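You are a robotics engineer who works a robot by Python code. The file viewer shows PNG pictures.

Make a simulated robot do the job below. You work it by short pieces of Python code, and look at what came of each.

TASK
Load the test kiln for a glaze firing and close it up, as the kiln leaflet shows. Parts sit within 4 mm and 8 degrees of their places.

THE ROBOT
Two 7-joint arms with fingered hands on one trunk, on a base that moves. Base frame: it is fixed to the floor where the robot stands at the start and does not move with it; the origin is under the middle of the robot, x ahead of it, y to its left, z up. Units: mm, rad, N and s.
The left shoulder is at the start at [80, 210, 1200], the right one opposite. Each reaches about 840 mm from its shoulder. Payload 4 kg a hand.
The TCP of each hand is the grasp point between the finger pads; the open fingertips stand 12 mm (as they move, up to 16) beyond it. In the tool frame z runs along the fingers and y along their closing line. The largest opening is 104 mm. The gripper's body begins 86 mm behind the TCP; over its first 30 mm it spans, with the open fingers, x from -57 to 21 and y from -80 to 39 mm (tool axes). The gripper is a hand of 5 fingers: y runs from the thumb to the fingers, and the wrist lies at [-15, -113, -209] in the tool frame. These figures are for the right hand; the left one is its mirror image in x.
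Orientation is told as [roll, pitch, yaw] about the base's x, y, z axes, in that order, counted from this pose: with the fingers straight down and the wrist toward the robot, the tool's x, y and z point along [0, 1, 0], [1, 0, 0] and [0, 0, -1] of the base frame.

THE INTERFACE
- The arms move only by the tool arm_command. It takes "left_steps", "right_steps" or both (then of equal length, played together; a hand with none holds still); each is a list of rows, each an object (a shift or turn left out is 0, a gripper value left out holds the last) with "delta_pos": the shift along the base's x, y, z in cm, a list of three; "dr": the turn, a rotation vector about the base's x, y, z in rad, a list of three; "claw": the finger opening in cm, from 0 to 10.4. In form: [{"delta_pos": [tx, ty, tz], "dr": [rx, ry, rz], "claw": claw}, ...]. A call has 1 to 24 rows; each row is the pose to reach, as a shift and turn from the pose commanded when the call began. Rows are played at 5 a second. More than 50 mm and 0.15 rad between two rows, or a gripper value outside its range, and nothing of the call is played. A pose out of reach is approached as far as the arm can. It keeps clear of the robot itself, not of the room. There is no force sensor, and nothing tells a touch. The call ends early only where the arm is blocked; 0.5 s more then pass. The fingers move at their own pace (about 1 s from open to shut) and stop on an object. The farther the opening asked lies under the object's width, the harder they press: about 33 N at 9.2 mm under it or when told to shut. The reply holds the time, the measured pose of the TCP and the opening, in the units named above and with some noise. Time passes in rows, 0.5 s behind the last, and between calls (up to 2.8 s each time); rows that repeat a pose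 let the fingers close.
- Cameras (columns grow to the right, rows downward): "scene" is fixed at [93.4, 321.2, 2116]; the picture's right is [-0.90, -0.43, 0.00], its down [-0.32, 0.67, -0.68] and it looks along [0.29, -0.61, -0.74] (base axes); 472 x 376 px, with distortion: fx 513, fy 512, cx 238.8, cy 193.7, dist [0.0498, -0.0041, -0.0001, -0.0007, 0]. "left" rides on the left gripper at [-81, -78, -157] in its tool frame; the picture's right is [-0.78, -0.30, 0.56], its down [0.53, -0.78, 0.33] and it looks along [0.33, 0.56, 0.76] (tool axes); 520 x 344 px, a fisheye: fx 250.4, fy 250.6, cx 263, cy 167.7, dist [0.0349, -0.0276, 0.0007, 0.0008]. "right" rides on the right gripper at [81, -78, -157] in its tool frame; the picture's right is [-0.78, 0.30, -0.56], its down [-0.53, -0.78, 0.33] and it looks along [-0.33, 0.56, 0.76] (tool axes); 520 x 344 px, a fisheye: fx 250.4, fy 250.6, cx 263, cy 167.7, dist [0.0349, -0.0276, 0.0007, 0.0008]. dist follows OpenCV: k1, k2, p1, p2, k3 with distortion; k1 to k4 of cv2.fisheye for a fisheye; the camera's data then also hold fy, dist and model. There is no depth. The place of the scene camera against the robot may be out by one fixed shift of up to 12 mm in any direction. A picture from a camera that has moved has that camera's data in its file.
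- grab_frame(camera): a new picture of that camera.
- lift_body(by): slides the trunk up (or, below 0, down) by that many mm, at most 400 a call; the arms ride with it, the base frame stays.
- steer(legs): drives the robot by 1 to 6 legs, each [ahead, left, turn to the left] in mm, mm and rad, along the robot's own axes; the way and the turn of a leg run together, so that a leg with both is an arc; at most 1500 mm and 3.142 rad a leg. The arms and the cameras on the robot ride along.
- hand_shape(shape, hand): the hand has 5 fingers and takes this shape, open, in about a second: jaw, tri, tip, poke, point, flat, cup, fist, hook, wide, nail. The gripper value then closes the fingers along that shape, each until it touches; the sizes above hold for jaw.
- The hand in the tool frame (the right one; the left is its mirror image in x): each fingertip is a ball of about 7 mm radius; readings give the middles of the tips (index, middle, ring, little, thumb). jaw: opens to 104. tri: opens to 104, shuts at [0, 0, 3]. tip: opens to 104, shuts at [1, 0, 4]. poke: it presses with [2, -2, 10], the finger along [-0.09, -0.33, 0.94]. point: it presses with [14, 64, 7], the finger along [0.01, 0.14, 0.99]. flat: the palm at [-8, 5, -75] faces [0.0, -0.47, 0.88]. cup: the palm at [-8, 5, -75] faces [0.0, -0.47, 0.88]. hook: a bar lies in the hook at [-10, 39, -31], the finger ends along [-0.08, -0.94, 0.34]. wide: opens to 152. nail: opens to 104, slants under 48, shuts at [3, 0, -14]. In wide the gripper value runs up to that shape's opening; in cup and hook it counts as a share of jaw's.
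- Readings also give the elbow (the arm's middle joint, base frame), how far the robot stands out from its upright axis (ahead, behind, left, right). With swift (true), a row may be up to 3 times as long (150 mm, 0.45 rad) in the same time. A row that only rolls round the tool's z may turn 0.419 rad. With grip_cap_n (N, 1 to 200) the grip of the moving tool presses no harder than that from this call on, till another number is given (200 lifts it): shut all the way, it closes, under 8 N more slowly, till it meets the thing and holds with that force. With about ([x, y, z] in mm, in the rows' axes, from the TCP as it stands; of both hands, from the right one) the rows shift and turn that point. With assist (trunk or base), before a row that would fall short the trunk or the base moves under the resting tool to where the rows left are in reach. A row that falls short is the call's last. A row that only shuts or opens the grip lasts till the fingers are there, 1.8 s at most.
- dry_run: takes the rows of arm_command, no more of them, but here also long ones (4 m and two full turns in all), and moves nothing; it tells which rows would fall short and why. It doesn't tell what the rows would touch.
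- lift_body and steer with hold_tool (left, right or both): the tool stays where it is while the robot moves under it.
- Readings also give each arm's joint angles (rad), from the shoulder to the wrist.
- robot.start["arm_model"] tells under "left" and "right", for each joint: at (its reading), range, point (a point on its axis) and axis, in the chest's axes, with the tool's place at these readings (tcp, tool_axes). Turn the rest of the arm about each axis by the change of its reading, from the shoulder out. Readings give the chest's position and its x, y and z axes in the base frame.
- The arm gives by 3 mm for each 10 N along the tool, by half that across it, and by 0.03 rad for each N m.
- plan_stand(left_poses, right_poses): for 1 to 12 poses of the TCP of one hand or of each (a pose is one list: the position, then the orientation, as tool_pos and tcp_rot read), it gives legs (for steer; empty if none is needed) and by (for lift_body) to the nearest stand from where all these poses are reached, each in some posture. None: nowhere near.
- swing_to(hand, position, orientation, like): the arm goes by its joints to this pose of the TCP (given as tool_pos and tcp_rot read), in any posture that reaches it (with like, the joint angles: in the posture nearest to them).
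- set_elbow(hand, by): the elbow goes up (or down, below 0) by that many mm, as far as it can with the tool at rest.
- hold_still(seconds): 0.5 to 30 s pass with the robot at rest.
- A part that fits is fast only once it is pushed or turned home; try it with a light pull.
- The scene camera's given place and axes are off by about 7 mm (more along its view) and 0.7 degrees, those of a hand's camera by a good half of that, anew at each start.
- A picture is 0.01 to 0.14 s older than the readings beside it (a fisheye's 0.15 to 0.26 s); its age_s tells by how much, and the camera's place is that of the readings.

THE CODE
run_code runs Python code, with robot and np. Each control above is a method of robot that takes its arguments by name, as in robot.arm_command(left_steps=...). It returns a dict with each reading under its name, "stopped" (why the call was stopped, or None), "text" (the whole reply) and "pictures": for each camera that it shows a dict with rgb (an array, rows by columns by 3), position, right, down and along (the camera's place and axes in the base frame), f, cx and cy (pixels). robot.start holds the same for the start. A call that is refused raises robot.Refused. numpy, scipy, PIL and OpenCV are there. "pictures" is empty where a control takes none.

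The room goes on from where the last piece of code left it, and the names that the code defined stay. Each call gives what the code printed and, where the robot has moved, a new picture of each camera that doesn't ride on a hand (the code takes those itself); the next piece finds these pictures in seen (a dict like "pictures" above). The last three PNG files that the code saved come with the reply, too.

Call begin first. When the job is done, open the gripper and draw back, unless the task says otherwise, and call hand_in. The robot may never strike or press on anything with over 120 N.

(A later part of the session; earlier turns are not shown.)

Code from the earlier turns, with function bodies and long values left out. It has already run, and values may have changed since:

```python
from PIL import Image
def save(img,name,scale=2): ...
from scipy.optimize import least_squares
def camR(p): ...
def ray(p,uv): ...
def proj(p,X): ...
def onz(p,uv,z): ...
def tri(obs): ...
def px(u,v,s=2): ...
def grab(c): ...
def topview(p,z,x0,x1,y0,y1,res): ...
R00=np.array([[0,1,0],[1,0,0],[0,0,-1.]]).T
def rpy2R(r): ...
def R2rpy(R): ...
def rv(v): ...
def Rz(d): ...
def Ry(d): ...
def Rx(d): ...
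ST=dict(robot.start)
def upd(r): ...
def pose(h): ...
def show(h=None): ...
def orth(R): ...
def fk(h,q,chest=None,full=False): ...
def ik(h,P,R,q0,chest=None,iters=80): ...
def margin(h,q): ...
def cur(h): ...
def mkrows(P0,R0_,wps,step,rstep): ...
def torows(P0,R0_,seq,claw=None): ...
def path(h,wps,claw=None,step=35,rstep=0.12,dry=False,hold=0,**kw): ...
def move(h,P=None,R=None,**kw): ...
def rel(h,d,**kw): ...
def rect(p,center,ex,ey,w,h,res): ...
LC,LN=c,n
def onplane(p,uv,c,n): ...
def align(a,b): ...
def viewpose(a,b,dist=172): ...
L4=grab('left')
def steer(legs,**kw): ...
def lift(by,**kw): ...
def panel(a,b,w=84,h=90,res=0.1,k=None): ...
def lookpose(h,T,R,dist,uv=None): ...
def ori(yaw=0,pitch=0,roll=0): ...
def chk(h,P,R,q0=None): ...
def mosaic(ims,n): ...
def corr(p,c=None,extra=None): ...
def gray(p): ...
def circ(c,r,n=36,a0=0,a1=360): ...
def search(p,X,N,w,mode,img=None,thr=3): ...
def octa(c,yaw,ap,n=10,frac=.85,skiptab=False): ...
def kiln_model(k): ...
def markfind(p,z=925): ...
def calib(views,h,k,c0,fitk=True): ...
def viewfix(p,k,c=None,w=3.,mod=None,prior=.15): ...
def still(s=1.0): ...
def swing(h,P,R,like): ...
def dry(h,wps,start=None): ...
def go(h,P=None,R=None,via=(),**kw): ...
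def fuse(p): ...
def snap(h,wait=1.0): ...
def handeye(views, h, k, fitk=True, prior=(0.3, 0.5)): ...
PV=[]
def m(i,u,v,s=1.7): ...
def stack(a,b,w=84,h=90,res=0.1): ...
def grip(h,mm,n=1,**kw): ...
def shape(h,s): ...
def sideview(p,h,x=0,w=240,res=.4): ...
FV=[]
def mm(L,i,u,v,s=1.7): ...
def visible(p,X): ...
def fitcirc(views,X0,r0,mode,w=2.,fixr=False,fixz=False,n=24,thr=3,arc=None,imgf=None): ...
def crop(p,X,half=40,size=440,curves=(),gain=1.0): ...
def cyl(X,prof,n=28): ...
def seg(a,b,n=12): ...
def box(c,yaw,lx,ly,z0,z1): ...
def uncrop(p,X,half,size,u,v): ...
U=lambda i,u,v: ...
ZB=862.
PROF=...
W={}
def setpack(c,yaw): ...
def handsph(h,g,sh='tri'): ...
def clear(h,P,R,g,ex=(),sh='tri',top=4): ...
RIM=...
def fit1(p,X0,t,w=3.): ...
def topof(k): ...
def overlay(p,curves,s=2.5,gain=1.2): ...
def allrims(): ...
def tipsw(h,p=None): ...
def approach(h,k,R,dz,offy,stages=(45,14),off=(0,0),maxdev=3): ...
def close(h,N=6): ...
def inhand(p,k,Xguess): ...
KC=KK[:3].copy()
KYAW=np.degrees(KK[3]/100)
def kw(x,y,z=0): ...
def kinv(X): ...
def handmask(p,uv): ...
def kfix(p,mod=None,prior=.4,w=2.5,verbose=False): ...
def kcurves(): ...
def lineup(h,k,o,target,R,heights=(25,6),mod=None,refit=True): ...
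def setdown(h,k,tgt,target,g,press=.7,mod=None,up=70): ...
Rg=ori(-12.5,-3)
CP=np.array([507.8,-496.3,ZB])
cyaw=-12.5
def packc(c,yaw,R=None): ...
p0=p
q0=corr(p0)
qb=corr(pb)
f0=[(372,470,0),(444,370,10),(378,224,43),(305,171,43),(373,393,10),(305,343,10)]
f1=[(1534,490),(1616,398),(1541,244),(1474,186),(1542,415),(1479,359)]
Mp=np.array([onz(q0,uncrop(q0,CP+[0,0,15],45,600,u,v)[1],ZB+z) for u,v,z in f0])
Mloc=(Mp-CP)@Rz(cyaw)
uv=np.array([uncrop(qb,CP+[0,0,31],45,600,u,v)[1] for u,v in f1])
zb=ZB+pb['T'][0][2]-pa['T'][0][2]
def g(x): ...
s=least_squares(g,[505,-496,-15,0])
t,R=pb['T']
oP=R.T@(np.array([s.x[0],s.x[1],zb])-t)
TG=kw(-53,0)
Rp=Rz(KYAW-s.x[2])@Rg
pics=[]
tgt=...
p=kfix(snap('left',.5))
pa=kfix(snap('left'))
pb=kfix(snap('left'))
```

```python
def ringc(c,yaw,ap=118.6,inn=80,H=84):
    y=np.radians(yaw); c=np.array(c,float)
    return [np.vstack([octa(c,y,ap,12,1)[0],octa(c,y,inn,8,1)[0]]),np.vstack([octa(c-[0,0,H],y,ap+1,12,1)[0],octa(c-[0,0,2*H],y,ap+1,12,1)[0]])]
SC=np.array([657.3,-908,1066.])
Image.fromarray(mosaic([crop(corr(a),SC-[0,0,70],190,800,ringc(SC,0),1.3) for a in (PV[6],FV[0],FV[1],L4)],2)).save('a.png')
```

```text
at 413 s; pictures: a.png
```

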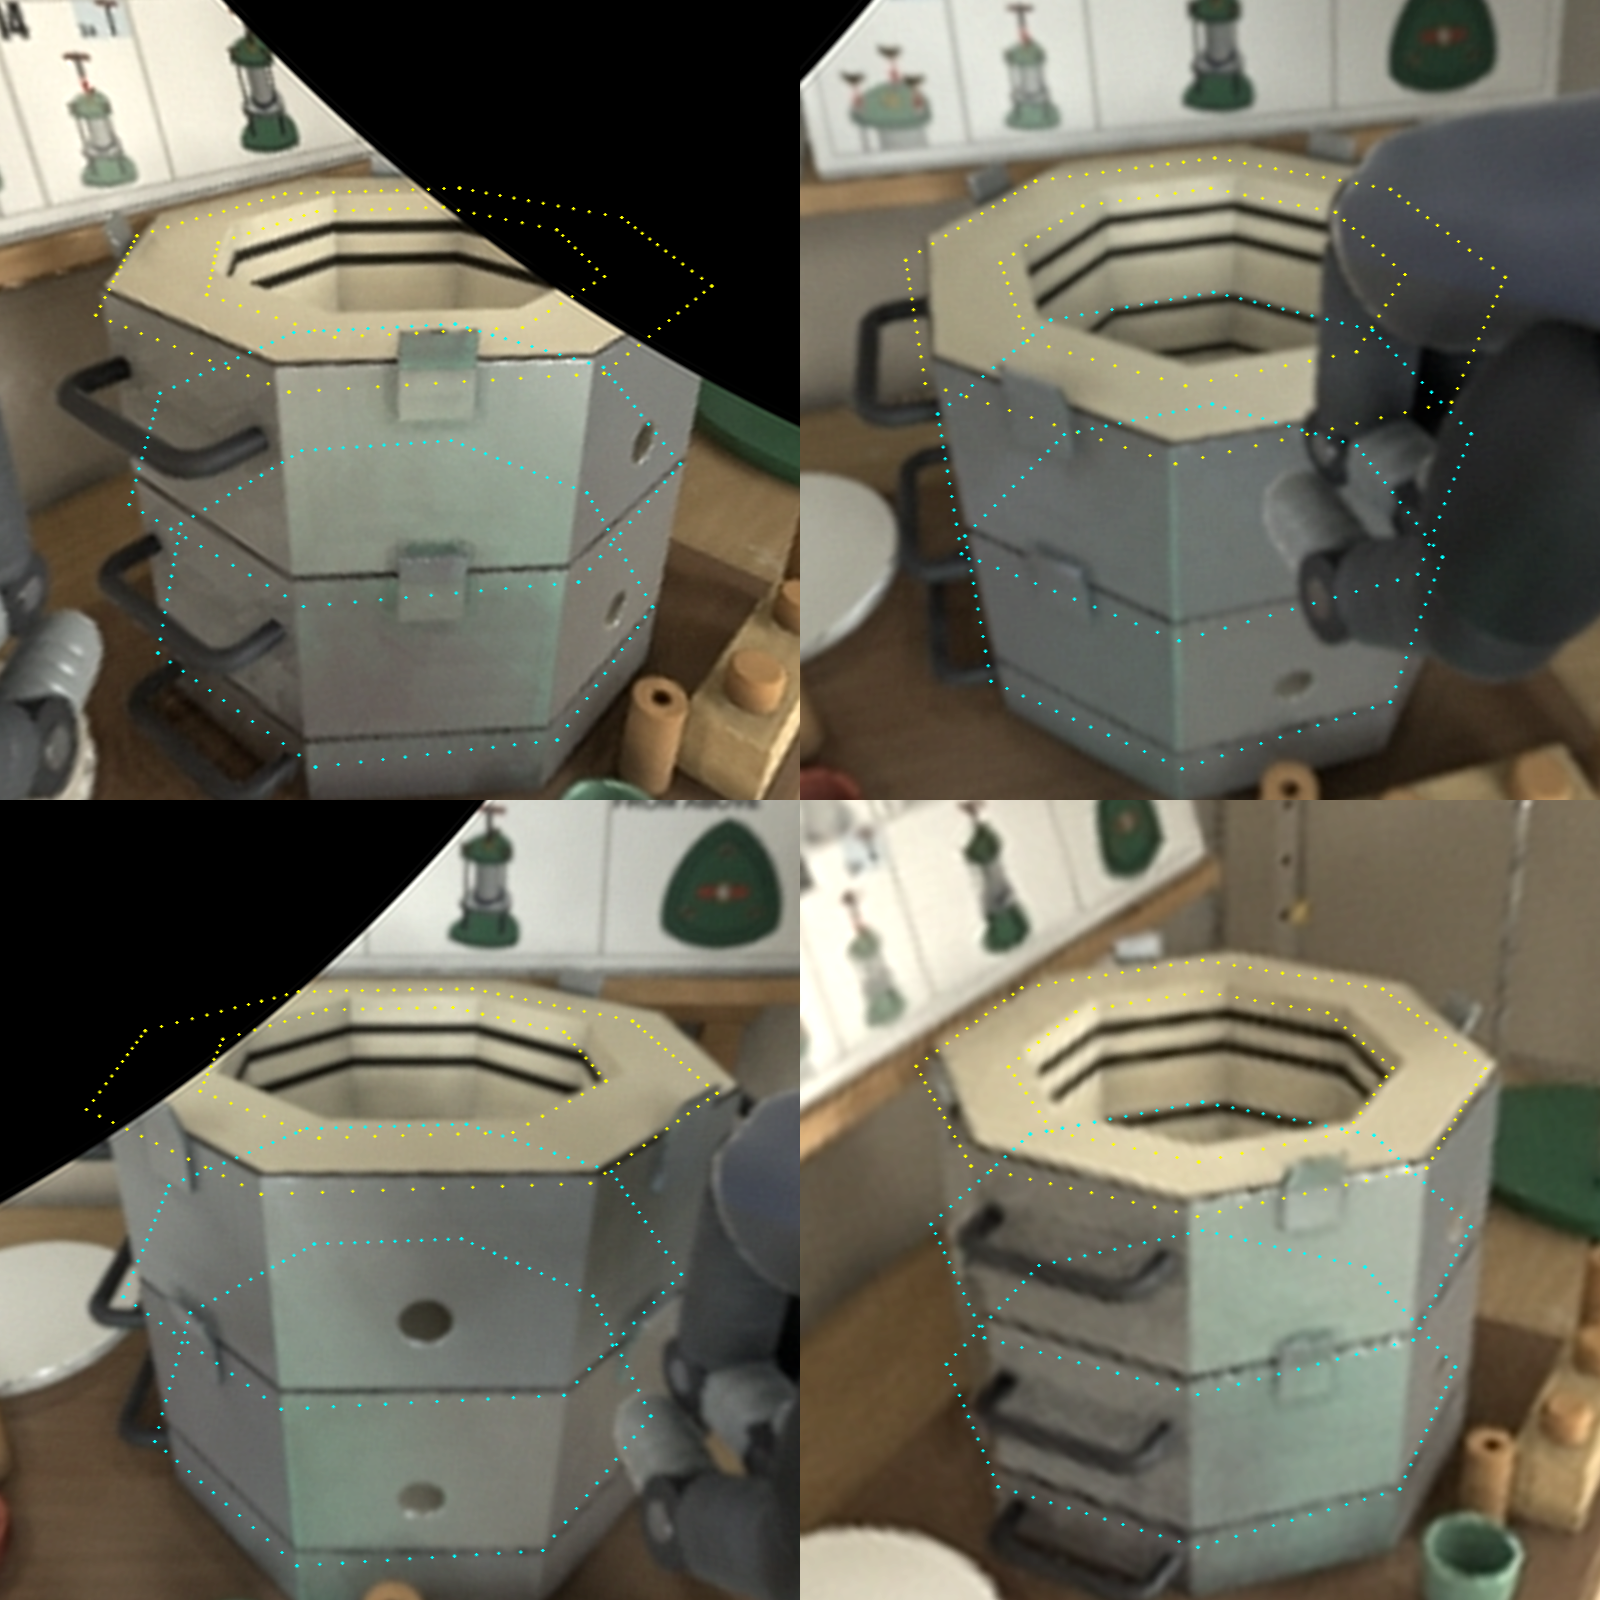

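```python
SV=[corr(a) for a in (PV[6],FV[0],FV[1],L4)]; SC0=np.array([657.3,-908,1066.])
US=lambda i,u,v: uncrop(SV[i],SC0-[0,0,70],190,800,u,v)
ANG={'LB':67.5,'LF':112.5,'FL':157.5,'FR':202.5,'RF':247.5}
pk=[(0,'LB',0,106,288),(0,'LF',0,275,363),(0,'FL',0,592,360),(0,'FR',0,699,377),(0,'LF',1,293,577),(0,'FL',1,569,567),(0,'FR',1,682,460),(0,'LF',2,306,741),(0,'FL',2,552,723),
(1,'LB',0,931,241),(1,'LF',0,935,356),(1,'FL',0,1173,442),(1,'FL',1,1178,621),(1,'LF',1,965,526),(1,'FL',2,1180,752),(1,'LF',2,990,657),
(2,'FL',0,262,1174),(2,'FR',0,600,1171),(2,'RF',0,737,1085),(2,'FL',1,279,1389),(2,'FR',1,572,1389),(2,'LF',1,141,1280),(2,'FL',2,293,1550),(2,'FR',2,549,1551),
(3,'LF',0,1189,1199),(3,'FL',0,1424,1160),(3,'LB',0,981,1143),(3,'FR',0,1498,1061)]
def g(x):
    r=[]
    for i,n,l,u,v in pk:
        a=np.radians(ANG[n]+x[3]); X=x[:3]+np.array([np.cos(a),np.sin(a),0])*x[4]/np.cos(np.pi/8)-[0,0,l*x[5]]
        r.append(proj(SV[i],X)-US(i,u,v)[1])
    return np.ravel(r)
s=least_squares(g,[657,-915,1068,-3,119,84]); print(s.x,s.fun.std()); SC=s.x[:3].copy(); SYAW=s.x[3]; RH=s.x[5]
loc=lambda X: Rz(SYAW).T@(X-SC)
for nm,o in [('handle front corner',[US(0,188,466),US(1,868,412),US(3,1133,1288)]),('handle back corner',[US(0,68,392),US(1,868,318),US(3,967,1246)]),('handle front root',[US(0,262,436),US(3,1168,1259)]),('lower front corner',[US(0,222,660),US(3,1142,1462),US(1,913,568)]),('lid front corner',[US(0,245,790),US(1,940,675),US(3,1150,1590)]),
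  ('tab top l',[US(0,398,333),US(1,1002,372),US(3,1290,1166)]),('tab top r',[US(0,479,330),US(1,1060,392),US(3,1345,1155)]),('inner far corner',[US(1,1233,175),US(2,485,1000),US(3,1230,980)]),('peepU',[US(0,641,443),US(2,425,1321)]),('peepL',[US(0,614,609),US(1,1292,684),US(2,421,1498)])]:
    X,e=tri(o); print(nm,loc(X),e)
Image.fromarray(mosaic([crop(corr(a),[485,-960,890],100,800,[box([484,-960],-3.7,36,108,862,896),cyl([481.3,-929.1,914],[(0,11),(-18,11)]),cyl([477.8,-990.1,914],[(0,11),(-18,11)])],1.3) for a in (PV[6],FV[3],FV[1],FV[2])],2)).save('a.png')
```

```text
[ 658.36 -916.95 1067.08   -4.31  119.07   82.38] 4.155029992274708
handle front corner [-43.54 148.78 -22.27] [2.0, 1.3, 1.0]
handle back corner [ 28.72 150.9  -22.77] [0.8, 0.6, 0.8]
handle front root [-48.83 126.94 -20.52] [0.9, 0.4]
lower front corner [ -44.56  147.94 -105.6 ] [1.9, 1.5, 1.0]
lid front corner [ -46.99  148.14 -175.38] [2.0, 0.5, 1.5]
tab top l [-83.72  97.51  15.21] [2.9, 0.9, 1.0]
tab top r [-99.69  80.45  15.39] [2.2, 0.6, 0.8]
inner far corner [  0.58 -17.7   30.15] [8.9, 8.4, 1.3]
peepU [-118.85   -0.16  -51.33] [0.1, 0.1]
peepL [-119.19    0.05 -135.9 ] [0.2, 0.0, 0.2]
at 413 s; pictures: a.png
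```

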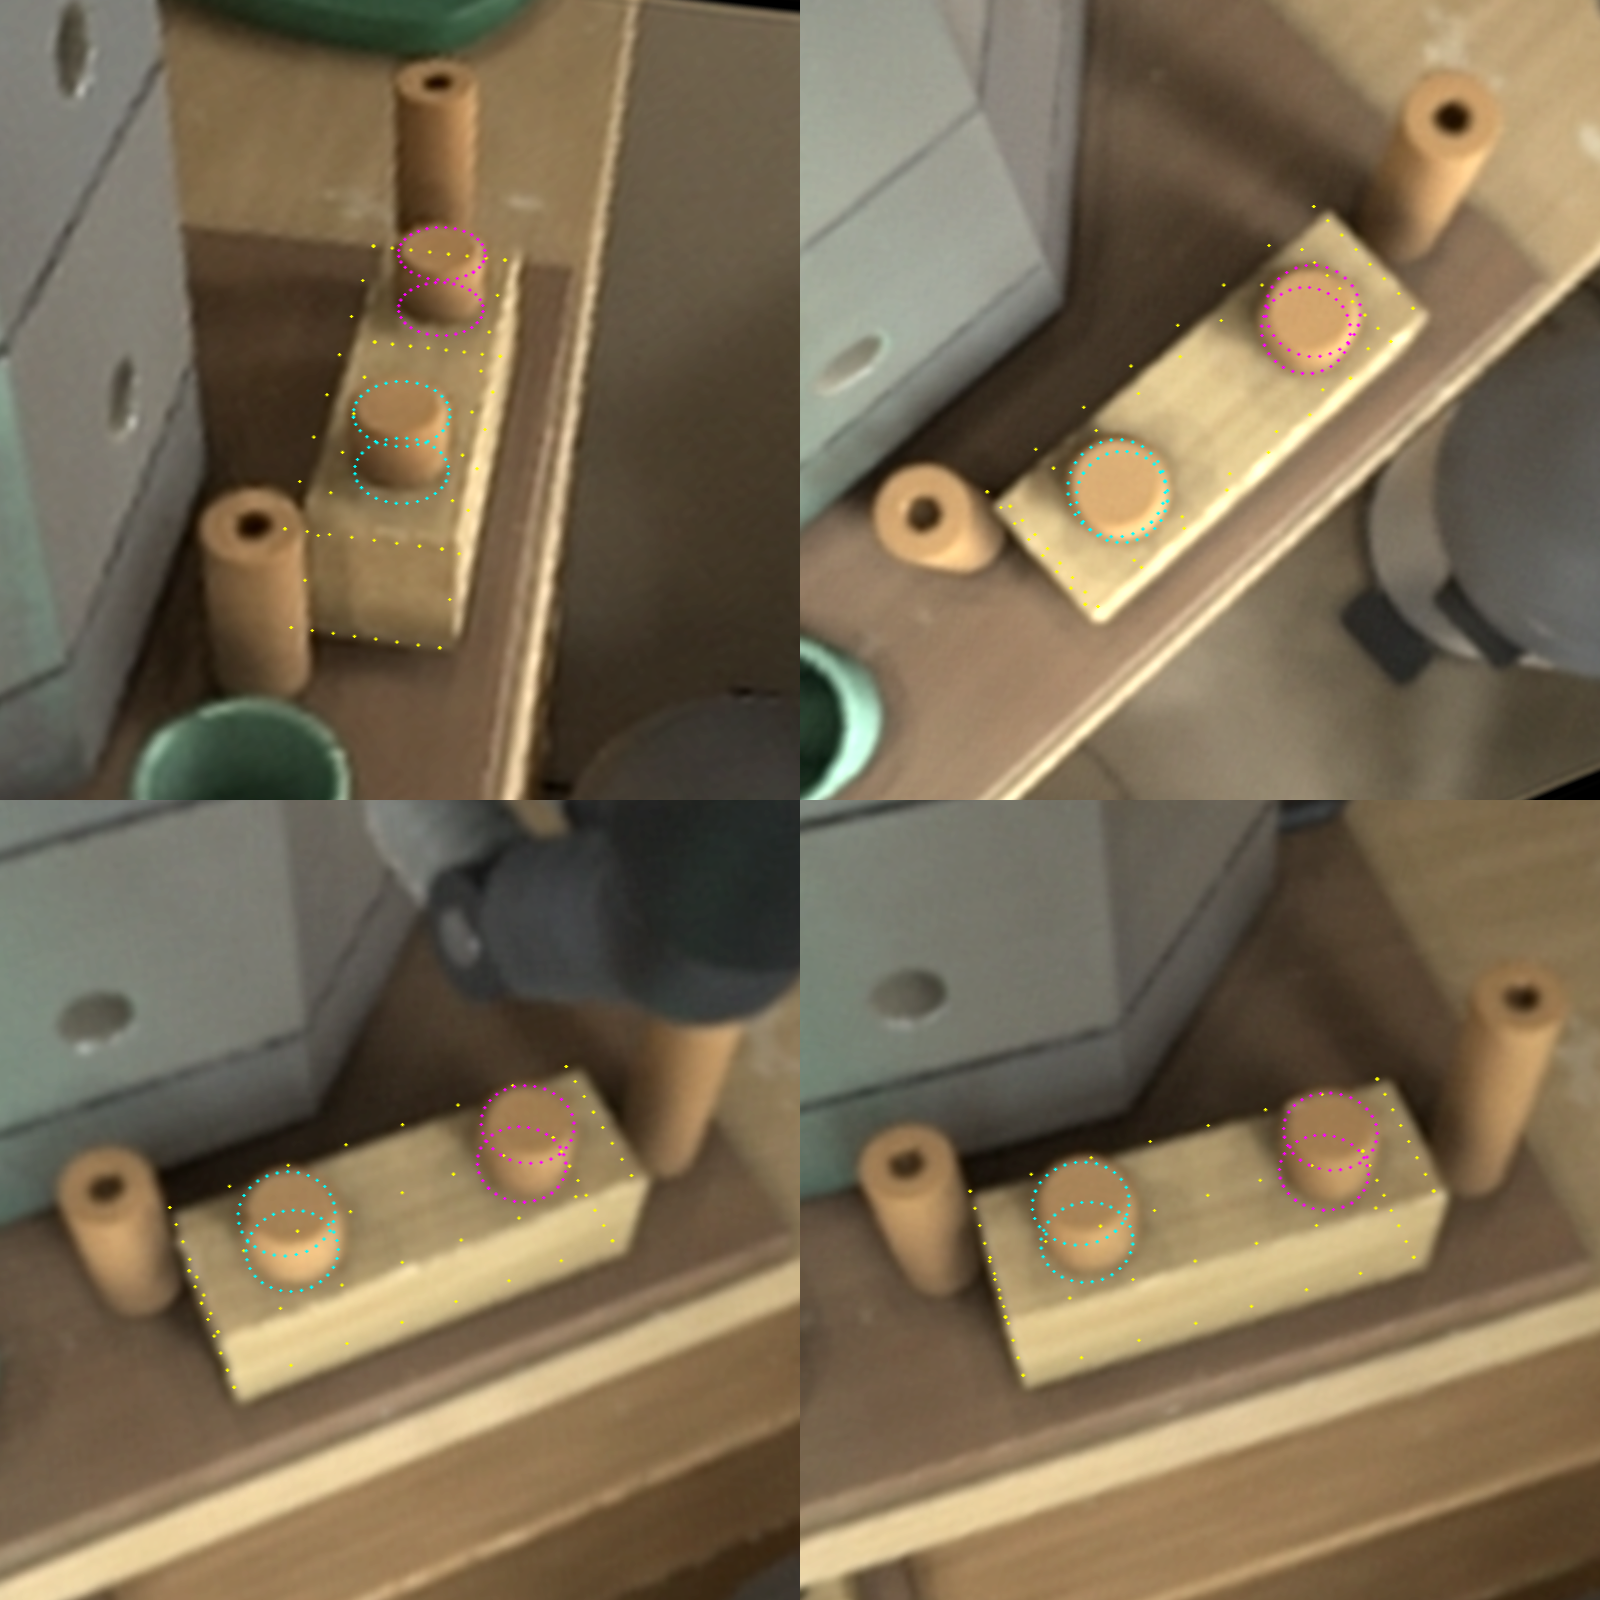

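```python
s=least_squares(g,s.x,loss='cauchy',f_scale=.7); print(s.x,np.abs(s.fun.reshape(-1,2)).max(1).round(1)); SC=s.x[:3].copy(); SYAW=s.x[3]; RH=s.x[5]
STK={'top':SC[2]}
BLK=(np.array([479.5,-959.7]),-3.7,34,108,897)
def sd_oct(C,c,yaw,ap,z0,z1):
    L=(C-np.r_[c[:2],0])@Rz(yaw); a=np.arange(8)*np.pi/4
    d=(L[:,:2]@np.array([np.cos(a),np.sin(a)])).max(1)-ap; dz=np.maximum(z0-C[:,2],C[:,2]-z1)
    return np.hypot(np.maximum(d,0),np.maximum(dz,0))+np.minimum(np.maximum(d,dz),0)
def sd_box(C,c,yaw,lx,ly,z0,z1):
    L=(C-np.r_[c[:2],0])@Rz(yaw); q=np.c_[np.abs(L[:,0])-lx/2,np.abs(L[:,1])-ly/2,np.maximum(z0-C[:,2],C[:,2]-z1)]
    return np.linalg.norm(np.maximum(q,0),axis=1)+np.minimum(q.max(1),0)
_clear=clear
def clear(h,P,R,g,ex=(),sh='tri',top=4):
    out=_clear(h,P,R,g,ex,sh,99); S=handsph(h,g,sh); C=S[:,:3]@R.T+np.array(P)
    def add(n,d):
        if n not in ex: out.append((round(float((d-S[:,3]).min()),1),n))
    if STK['top']>ZB+1: add('stack',sd_oct(C,SC,SYAW,120,ZB,STK['top'])); add('handles',sd_box(C,SC,SYAW,90,312,ZB,STK['top']-15))
    add('block',sd_box(C,BLK[0],BLK[1],BLK[2],BLK[3],ZB,BLK[4]))
    add('board',sd_box(C,np.array([660,-800.]),-3.7,440,1300,800,ZB))
    add('kiln',sd_oct(C,KC,KYAW,120,850,KC[2]))
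    add('ledge',sd_box(C,np.array([905,-500.]),-4,210,1500,1050,1075))
    add('leaflet',(C-LC)@LN+np.maximum(1060-C[:,2],0)*3)
    return sorted(out)[:top]
def gori(yaw,lean,tilt=0):
    """closing line horizontal at yaw; lean: turn about the closing line; tilt: pitch of closing line"""
    return Rz(yaw)@Ry(tilt)@Rx(lean)@R00
for k,gp,dz,ex in (('cup2',54,-12,['cup2']),('postE',34,-9,['postE','cup2'])):
    res=[]
    for yw in range(-120,131,10):
        for ln in (-45,-30,-20,-10,0,10,20,30,45):
            for tl in (0,-8):
                R=gori(yw,ln,tl); P=topof(k)+[0,0,dz]-R@np.array([0,0,3.3]); c=clear('right',P,R,gp,ex,top=2)
                if c[0][0]>2: res.append((c[0][0],yw,ln,tl,c))
    print(k)
    for r in sorted(res,key=lambda r:(abs(r[2]),-r[0]))[:25]: print('  ',r)
```

```text
[ 658.48 -916.34 1070.81   -3.68  119.73   84.3 ] [ 0.7  0.9  1.7 28.9  0.5  0.3  1.7  0.6  1.2  1.5  0.6  0.6  0.6  1.2  0.2  1.5  0.2  0.8  1.5  0.9  0.9  1.7  1.5  1.3  1.5  1.2  2.9  0.9]
cup2
   (4.6, 10, 0, -8, [(4.6, 'stack'), (14.9, 'board')])
   (8.1, 10, -10, -8, [(8.1, 'stack'), (14.9, 'board')])
   (8.0, 20, -10, -8, [(8.0, 'stack'), (14.9, 'board')])
   (7.8, 60, -10, 0, [(7.8, 'stack'), (12.1, 'bowl2')])
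   (7.6, 70, -10, 0, [(7.6, 'stack'), (8.4, 'bowl2')])
   (7.3, 60, -10, -8, [(7.3, 'stack'), (14.9, 'board')])
   (7.0, 50, -10, 0, [(7.0, 'stack'), (17.2, 'board')])
   (6.9, 70, -10, -8, [(6.9, 'stack'), (13.4, 'bowl2')])
   (6.8, 50, -10, -8, [(6.8, 'stack'), (14.9, 'board')])
   (6.8, 80, -10, 0, [(6.8, 'bowl2'), (7.3, 'postE')])
   (5.4, 40, -10, -8, [(5.4, 'stack'), (14.9, 'board')])
   (5.4, 80, -10, -8, [(5.4, 'stack'), (6.2, 'postE')])
   (5.0, 30, -10, -8, [(5.0, 'stack'), (14.9, 'board')])
   (4.7, 40, -10, 0, [(4.7, 'stack'), (17.2, 'board')])
   (3.6, -110, 10, -8, [(3.6, 'postE'), (11.9, 'handles')])
   (3.0, 0, -10, -8, [(3.0, 'stack'), (14.9, 'board')])
   (2.8, -110, 10, 0, [(2.8, 'postE'), (9.8, 'stack')])
   (15.7, 40, -20, 0, [(15.7, 'board'), (16.0, 'stack')])
   (15.7, 50, -20, 0, [(15.7, 'board'), (15.8, 'bowl2')])
   (14.9, 20, -20, -8, [(14.9, 'board'), (16.1, 'stack')])
   (14.9, 30, -20, -8, [(14.9, 'board'), (15.4, 'stack')])
   (14.9, 40, -20, -8, [(14.9, 'board'), (16.2, 'stack')])
   (14.9, 50, -20, -8, [(14.9, 'board'), (17.4, 'stack')])
   (14.4, 60, -20, -8, [(14.4, 'bowl2'), (14.9, 'board')])
   (13.3, 30, -20, 0, [(13.3, 'stack'), (15.7, 'board')])
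postE
   (2.6, -70, 10, -8, [(2.6, 'stack'), (4.0, 'block')])
   (3.8, -70, 20, -8, [(3.8, 'block'), (4.5, 'stack')])
   (3.1, 100, -20, 0, [(3.1, 'stack'), (7.0, 'plug1')])
   (2.9, -70, 20, 0, [(2.9, 'block'), (3.7, 'stack')])
   (10.9, 120, -30, 0, [(10.9, 'stack'), (13.7, 'plug1')])
   (8.1, 110, -30, 0, [(8.1, 'plug1'), (10.6, 'block')])
   (6.9, 110, -30, -8, [(6.9, 'plug1'), (9.2, 'block')])
   (5.8, 120, -30, -8, [(5.8, 'stack'), (13.3, 'plug1')])
   (4.0, -70, 30, -8, [(4.0, 'block'), (4.1, 'plug1')])
   (3.2, -70, 30, 0, [(3.2, 'block'), (3.7, 'plug1')])
   (2.8, 100, -30, 0, [(2.8, 'plug1'), (6.8, 'block')])
   (7.9, 130, -45, -8, [(7.9, 'stack'), (13.8, 'plug1')])
   (7.7, 130, -45, 0, [(7.7, 'stack'), (13.3, 'plug1')])
   (7.1, 120, -45, 0, [(7.1, 'plug1'), (11.0, 'stack')])
   (6.7, 120, -45, -8, [(6.7, 'plug1'), (10.8, 'block')])
at 413 s; pictures: none, as the robot has not moved
```

```python
go('left',[560,-100,1130],ori(-20,-10))
shape('right','tri'); grip('right',54)
Rg=gori(42,-20)
def approach(h,k,R,depth,offy=0,stages=(45,14),maxdev=3,back=(0,0,1)):
    """fingertip plane centre goes to 'depth' under the top of the part; part is checked in the picture at each stage"""
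    t=W[k][1]; pics=[]; back=np.array(back,float)
    want=lambda X: X+[0,0,-depth]-R@np.array([0,offy,3.3])
    X=topof(k); tgt=want(X)
    for i,s in enumerate(tuple(stages)+(0,)):
        move(h,tgt+back*s,R,step=20 if i==0 else (10 if s else 5))
        p=snap(h,.7); pics.append(p)
        X2,e,n=fit1(p,X,t); err=want(X2)+back*s-p['T'][0]
        print(' stage',s,'part',X2-topof(k),e,n,'err',err)
        if np.linalg.norm(X2-topof(k))>maxdev or e>.8 or n<8:
            Image.fromarray(overlay(p,[allrims()])).save('a.png'); raise RuntimeError('part not where expected')
        tgt=tgt+err*(.7 if i==0 else .5)
    if np.linalg.norm(err)>1.2: move(h,tgt,R,step=5)
    return pics
Pg=topof('cup2')+[0,0,-12]-Rg@np.array([0,0,3.3])
for s in (0,14,45,100,150): print(clear('right',Pg+[-s*.2,0,s],Rg,54,['cup2']))
print(dry('right',[(Pg+[-40,0,200],Rg),(Pg,Rg)]),chk('right',Pg,Rg))
go('right',Pg+[-40,0,180],Rg); go('right',Pg+[-15,0,80],Rg); show('right')
pics=approach('right','cup2',Rg,12,-.5)
Image.fromarray(mosaic([crop(corr(a),topof('cup2'),60,550,[cyl(topof('cup2'),[(0,19.4)])],1.3) for a in pics],3)).save('a.png'); show('right')
```

```text
[(15.7, 'board'), (16.7, 'stack'), (21.2, 'bowl2'), (31.5, 'postE')]
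[(18.5, 'stack'), (26.8, 'bowl2'), (29.7, 'board'), (33.4, 'postE')]
[(22.6, 'stack'), (43.7, 'postE'), (47.3, 'bowl2'), (52.7, 'block')]
[(29.9, 'stack'), (88.0, 'postE'), (91.8, 'plug1'), (94.1, 'handles')]
[(48.1, 'stack'), (104.1, 'handles'), (130.7, 'postD'), (135.3, 'plug1')]
(True, 'every row is in reach') (array([ 1.64,  0.43, -0.9 ,  1.88,  0.93, -1.61, -1.26]), np.float64(0.0), np.float64(0.0), np.float64(0.22), array([ 167., -742.,  919.]), array([ 378., -868., 1093.]))
right [ 486.5 -831.1  971.8] [-20.2   0.1  41.9] gap 53.4 q [ 1.64  0.68 -0.87  2.    1.14 -1.71 -1.01] elb [ 160.9 -806.4  955.7]
base [110.5, -420.8, -0.0] chest [112.1, -420.5, 1198.3] t 420.3
 stage 45 part [-0.51 -1.13  0.  ] 0.25 24 err [-0.91 -2.44 -1.12]
 stage 14 part [ 0.49 -0.5   0.  ] 0.26 23 err [-0.48 -0.77 -0.09]
 stage 0 part [ 0.55 -0.57  0.  ] 0.18 24 err [ 0.18 -0.08 -0.24]
right [ 501.5 -835.3  891.2] [-20.1   0.1  42.1] gap 53.4 q [ 1.61  0.41 -0.85  1.89  0.91 -1.63 -1.27] elb [ 172.2 -738.2  920.4]
base [110.5, -420.8, -0.0] chest [112.3, -420.3, 1198.6] t 425.4
at 425 s; pictures: scene, a.png
```

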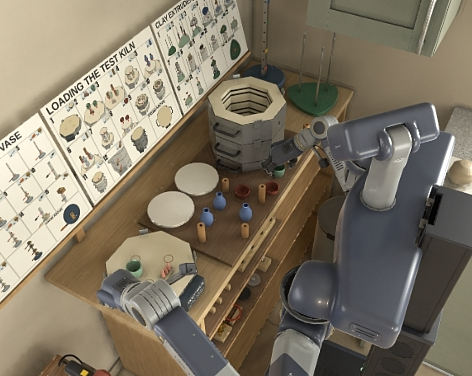

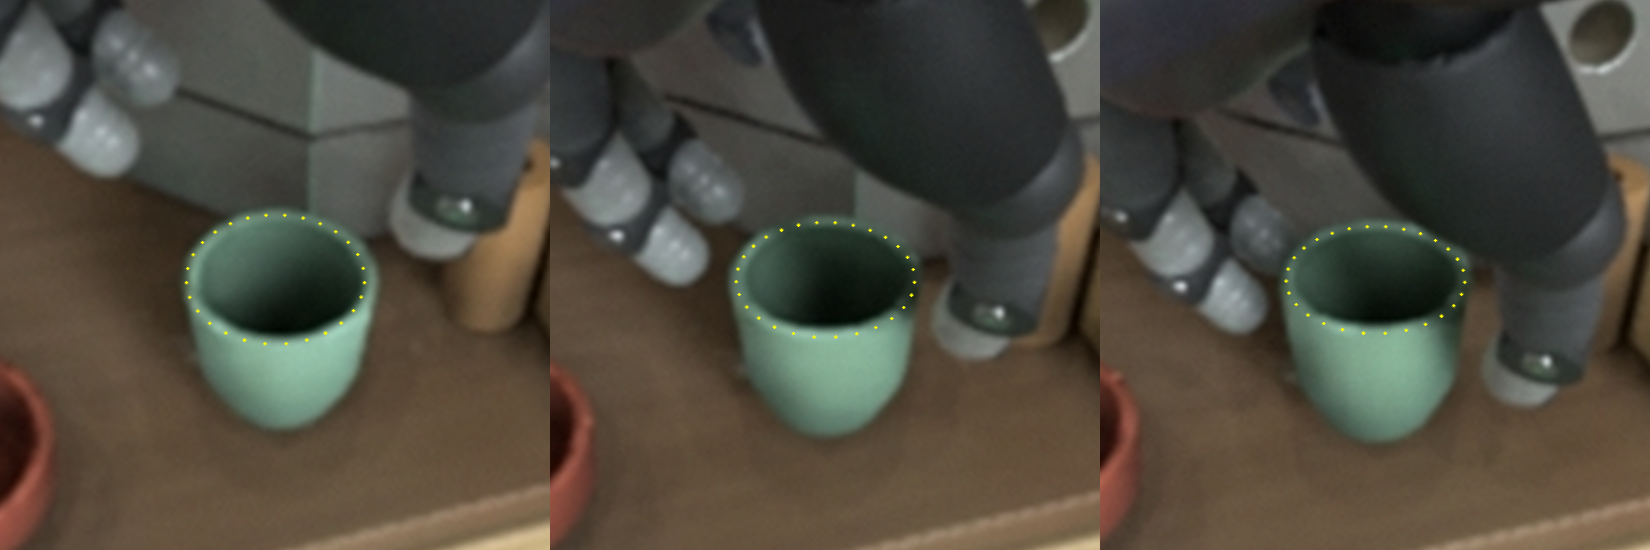

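```python
def pickup(h,k,N=6,lift1=12,prof=None,lift2=None):
    close(h,N)
    pa=snap(h,.5); o,X,e,n=inhand(pa,k,topof(k)); print(o,X-topof(k),e,n)
    rel(h,[0,0,lift1],step=4)
    if lift2 is not None: rel(h,lift2,step=15)
    pb=snap(h); t,R=pb['T']; o2,X2,e,n=inhand(pb,k,t+R@o); print(o2,e,n,'gap',ST[h+'_finger_gap'])
    pr=PROF[W[k][1]]; H=pr[-1][0]; prof=[(0,RIM[W[k][1]][1]),(0,pr[-1][1]),(-H,pr[0][1])]
    Image.fromarray(mosaic([crop(corr(pa),X-[0,0,H/3],50,700,[cyl(X,prof)],1.3),crop(corr(pb),X2-[0,0,H/3],50,700,[cyl(X2,prof)],1.3)],2)).save('a.png')
    return o2
oC=pickup('right','cup2',6,lift2=[-20,0,90])
TG=kw(22.5,-39)
for yw in (0,10,20,30,40,50):
    R=gori(yw,-20); P=TG+[0,0,38]-R@oC; print(yw,clear('right',P,R,54,['cup2']),dry('right',[([480,-700,1050],gori(40,-20)),(P+[0,0,90],R),(P,R)]))
```

```text
gap 32.5 [[9.1, 23.0, 4.3], [-9.2, 23.0, 4.9], [-25.0, -5.5, -63.8], [-37.0, -6.4, -68.8], [0.3, -24.6, 2.5]]
[-4.34 -0.94 -7.68] [ 0.36 -1.05  0.  ] 0.29 22
[-3.92 -1.51 -7.83] 0.34 22 gap 32.7
0 [(15.9, 'kiln'), (27.8, 'cone0'), (34.7, 'cone1'), (43.6, 'cone2')] (True, 'every row is in reach')
10 [(15.9, 'kiln'), (30.1, 'cone0'), (36.1, 'cup1'), (38.1, 'cone1')] (True, 'every row is in reach')
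20 [(15.9, 'kiln'), (27.6, 'cup1'), (33.9, 'cone0'), (42.5, 'cone1')] (True, 'every row is in reach')
30 [(15.9, 'kiln'), (19.3, 'cup1'), (38.9, 'cone0'), (47.6, 'cone1')] (True, 'every row is in reach')
40 [(12.0, 'cup1'), (15.9, 'kiln'), (44.3, 'cone0'), (53.2, 'cone1')] (True, 'every row is in reach')
50 [(5.4, 'cup1'), (15.9, 'kiln'), (50.1, 'cone0'), (58.8, 'cone1')] (True, 'every row is in reach')
at 432 s; pictures: scene, a.png
```

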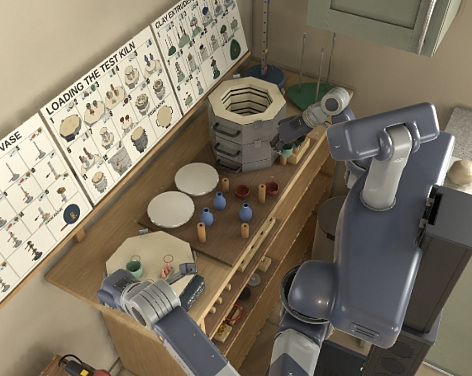

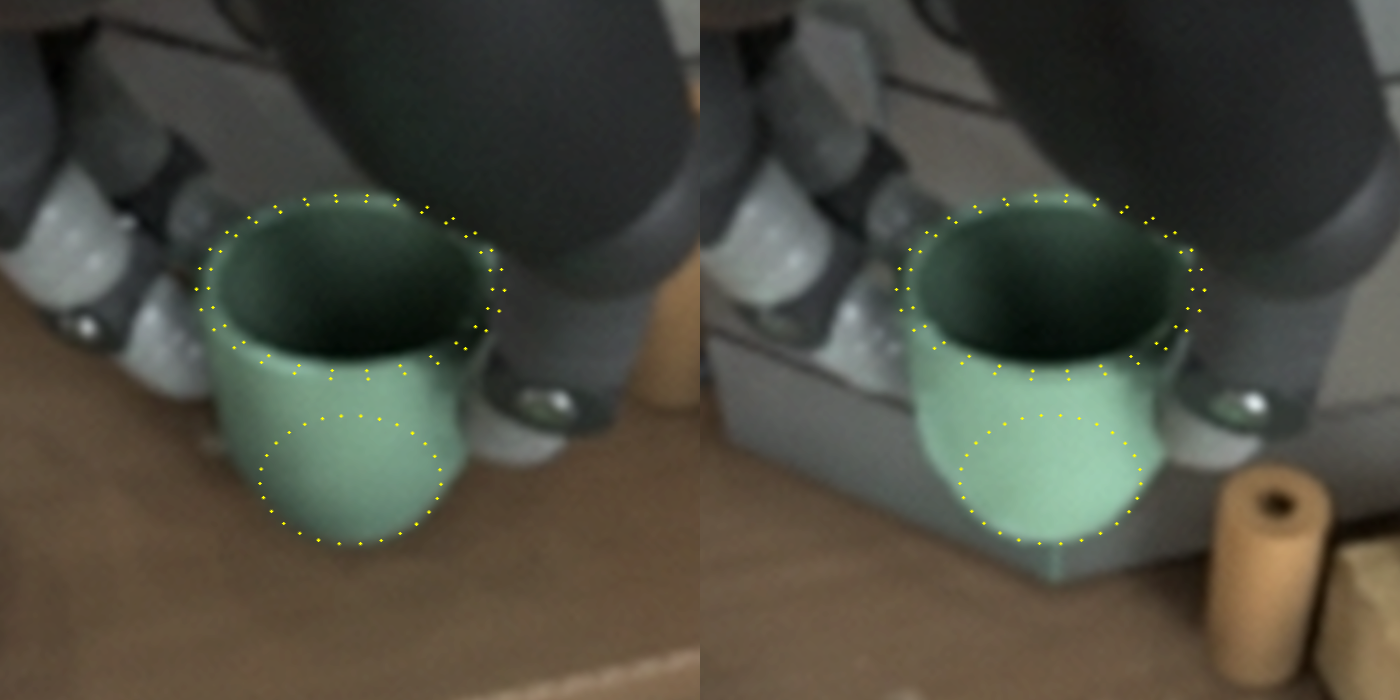

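```python
go('left',[540,-20,1150],ori(-20,-10))
go('right',[480,-720,1060],gori(35,-20)); 
r=upd(robot.set_elbow(hand='right',by=150)); show('right')
Rp=gori(18,-20)
go('right',TG+[0,0,130],Rp,via=[([560,-520,1060],gori(25,-20))]); show('right')
tgt,pics=lineup('right','cup2',oC,TG,Rp); show('right')
Image.fromarray(overlay(pics[-1],[kcurves(),cyl(TG+[0,0,44],[(0,19.4),(-38,14)])])).save('a.png')
```

```text
right [ 481.9 -720.  1060.5] [-19.8   0.3  35.2] gap 33.7 q [ 1.71  1.55 -1.21  2.31  1.49 -1.2  -0.09] elb [ 132.1 -922.3 1182.9]
base [110.5, -420.8, -0.0] chest [111.3, -419.7, 1198.3] t 437.2
right [ 685.2 -344.3 1050.7] [-20.3  -0.1  18.1] gap 33.3 q [-0.1   1.73 -1.59  1.17  1.01 -1.48  0.86] elb [ 488.5 -620.4 1243.6]
base [110.5, -420.8, -0.0] chest [112.8, -418.2, 1195.7] t 440.5
  in hand [-4.74  0.06 -7.53] 0.21 22
 height 25 fix (array([-0.22, -0.61, -0.79]), 108, 0.09) err [-3.57 -0.78  0.67]
  in hand [-4.49 -0.26 -7.62] 0.34 21
 height 6 fix (array([0.86, 0.84, 0.2 ]), 106, 0.08) err [-0.21 -0.2  -1.11]
right [ 682.6 -344.3  955.2] [-20.3  -0.1  18.1] gap 33.9 q [-0.11  1.57 -1.71  1.18  0.89 -1.36  0.98] elb [ 491.2 -619.2 1200.1]
base [110.5, -420.8, -0.0] chest [113.6, -418.3, 1197.6] t 445.1
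at 445 s; pictures: scene, a.png
```

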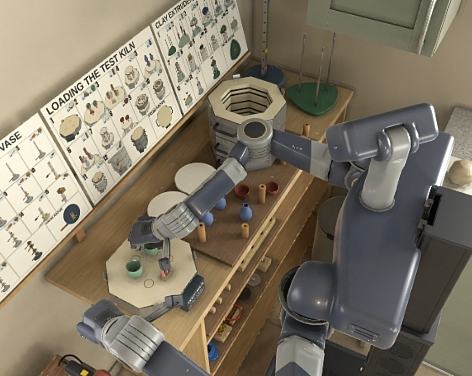

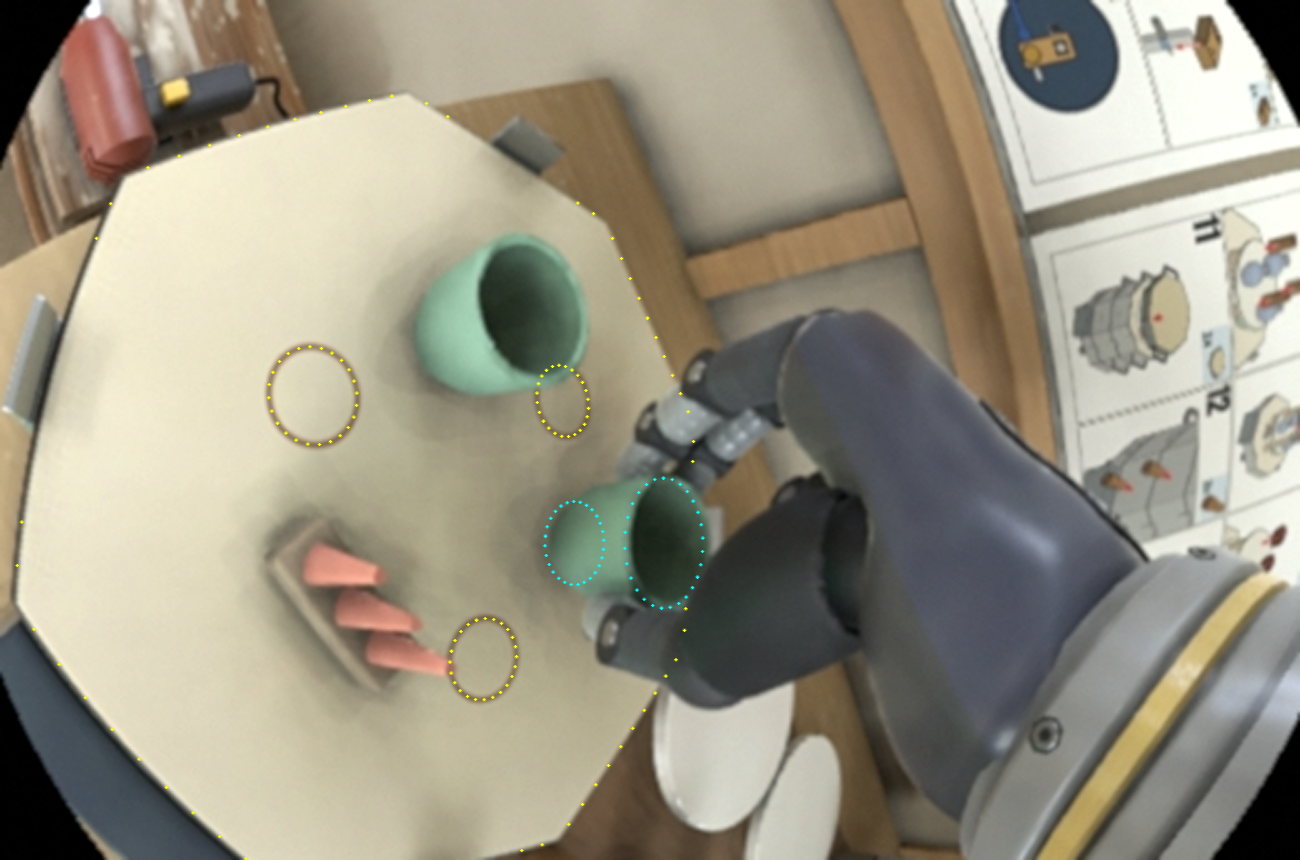

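```python
pa,pb=setdown('right','cup2',tgt,TG,52)
Image.fromarray(overlay(pb,[kcurves(),cyl(TG+[0,0,38],[(0,19.4),(-38,14)])])).save('a.png')
def bestik(h,P,R,n=12,chest=None,seed=0,minel=None):
    rng=np.random.default_rng(seed); best=None
    for i in range(n):
        q0=np.array([rng.uniform(-.5,1.8),rng.uniform(.5,1.9),rng.uniform(-2,0),rng.uniform(.8,2.2),rng.uniform(0,2),rng.uniform(-1.9,-.3),rng.uniform(-2,2)])
        q,e,er=ik(h,np.array(P,float),R,q0,chest,iters=50)
        if e<1 and er<.01 and q[1]>.3:
            mg=margin(h,q).min(); el=fk(h,q,chest,True)[2][3]
            if minel is not None and el[2]<minel: continue
            if best is None or mg>best[0]: best=(round(mg,2),q,el.round())
    return best
for h in ('right','left'):
  for sh in ('tri','tip'):
    res=[]
    for yw in range(-130,151,10):
        for ln in (-60,-45,-30,-20,-10,0,10,20,30,45,60):
            for tl in (0,-10):
                R=gori(yw,ln,tl); P=topof('postE')+[0,0,-8]-R@np.array([0,0,3.3]); c=clear(h,P,R,32,['postE'],sh,top=2)
                if c[0][0]>5: res.append((c[0][0],yw,ln,tl,c))
    print(h,sh)
    for r in sorted(res,key=lambda r:-r[0]+abs(r[2])*.15)[:8]:
        R=gori(r[1],r[2],r[3]); print('  ',r,bestik(h,topof('postE'),R,6))
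```

```text
released: off [-0.85 -1.15  0.  ] 0.36 20 gap 52.0
clear: off [-1.52 -0.89  0.  ] 0.25 19
right tri
   (11.3, 120, -30, 0, [(11.3, 'stack'), (13.8, 'plug1')]) (np.float64(0.33), array([ 1.41,  1.46, -1.82,  0.92, -0.78,  1.67,  0.33]), array([ 220., -923., 1178.]))
   (8.3, 110, -30, 0, [(8.3, 'plug1'), (10.7, 'block')]) (np.float64(0.38), array([ 1.49,  1.49, -1.87,  1.04, -0.7 ,  1.51,  0.44]), array([ 195., -925., 1189.]))
   (6.8, 110, -30, -10, [(6.8, 'plug1'), (8.9, 'block')]) (np.float64(0.29), array([ 1.4 ,  1.43, -1.86,  0.81, -0.62,  1.71,  0.43]), array([ 223., -922., 1169.]))
   (8.6, 130, -45, -10, [(8.6, 'stack'), (13.8, 'plug1')]) None
   (8.4, 130, -45, 0, [(8.4, 'stack'), (13.4, 'plug1')]) (np.float64(0.15), array([ 1.37,  1.35, -1.71,  0.73, -0.81,  1.86, -0.01]), array([ 228., -917., 1143.]))
   (7.1, 120, -45, 0, [(7.1, 'plug1'), (11.5, 'stack')]) (np.float64(0.32), array([ 1.49,  1.37, -1.76,  0.89, -0.71,  1.69,  0.12]), array([ 194., -921., 1149.]))
   (6.6, 120, -45, -10, [(6.6, 'plug1'), (10.4, 'block')]) (np.float64(0.13), array([ 1.38,  1.33, -1.76,  0.66, -0.64,  1.87,  0.14]), array([ 227., -916., 1137.]))
   (8.0, 130, -60, 0, [(8.0, 'plug1'), (8.5, 'stack')]) (np.float64(0.13), array([ 1.28,  1.45, -2.38,  0.58, -0.05,  1.88, -0.44]), array([ 264., -916., 1185.]))
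right tip
   (12.2, -70, 20, -10, [(12.2, 'block'), (12.6, 'stack')]) (np.float64(0.03), array([ 1.84,  1.21, -1.92,  2.04,  0.22, -1.18,  1.85]), array([  99., -894., 1106.]))
   (10.8, -70, 20, 0, [(10.8, 'stack'), (10.9, 'block')]) (np.float64(0.58), array([-0.23,  0.48,  1.22,  1.98, -0.24, -1.43,  0.16]), array([ 316., -577.,  936.]))
   (9.0, -80, 10, -10, [(9.0, 'block'), (12.3, 'plug1')]) (np.float64(0.6), array([-0.33,  0.31,  0.97,  1.96, -0.63, -1.35,  0.61]), array([ 261., -584.,  916.]))
   (7.1, -80, 0, -10, [(7.1, 'stack'), (9.0, 'block')]) (np.float64(0.57), array([-0.28,  0.41,  0.86,  1.87, -0.83, -1.43,  0.56]), array([ 289., -582.,  924.]))
   (11.3, 120, -30, 0, [(11.3, 'stack'), (13.8, 'plug1')]) (np.float64(0.33), array([ 1.41,  1.46, -1.82,  0.92, -0.78,  1.67,  0.33]), array([ 220., -923., 1178.]))
   (7.9, -70, 10, -10, [(7.9, 'stack'), (12.2, 'block')]) (np.float64(0.28), array([ 1.59,  0.33, -1.15,  2.  , -0.19, -1.46,  0.87]), array([ 171., -715.,  919.]))
   (10.7, -70, 30, -10, [(10.7, 'plug1'), (12.3, 'block')]) (np.float64(0.03), array([ 1.84,  1.45, -2.14,  2.05,  0.06, -0.91,  2.32]), array([  96., -910., 1180.]))
   (9.0, -80, 20, -10, [(9.0, 'block'), (10.7, 'plug1')]) (np.float64(0.11), array([ 1.75,  1.08, -1.84,  2.03,  0.14, -1.42,  1.91]), array([ 123., -885., 1070.]))
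left tri
   (6.1, 100, -30, 0, [(6.1, 'plug1'), (7.2, 'stack')]) None
   (5.6, -60, 45, -10, [(5.6, 'stack'), (6.4, 'plug1')]) None
   (5.1, 110, -45, 0, [(5.1, 'plug1'), (9.9, 'block')]) None
left tip
   (10.6, -70, 30, -10, [(10.6, 'plug1'), (12.3, 'block')]) None
   (8.8, -60, 30, -10, [(8.8, 'stack'), (15.3, 'block')]) None
   (10.2, -60, 45, -10, [(10.2, 'plug1'), (10.2, 'stack')]) None
   (7.7, -70, 30, 0, [(7.7, 'stack'), (8.9, 'plug1')]) None
   (9.2, -60, 45, 0, [(9.2, 'plug1'), (9.3, 'stack')]) None
   (6.1, -80, 30, -10, [(6.1, 'plug1'), (9.1, 'block')]) None
   (6.1, 100, -30, 0, [(6.1, 'plug1'), (7.2, 'stack')]) None
   (5.6, -60, 30, 0, [(5.6, 'stack'), (14.3, 'block')]) None
at 452 s; pictures: scene, a.png
```

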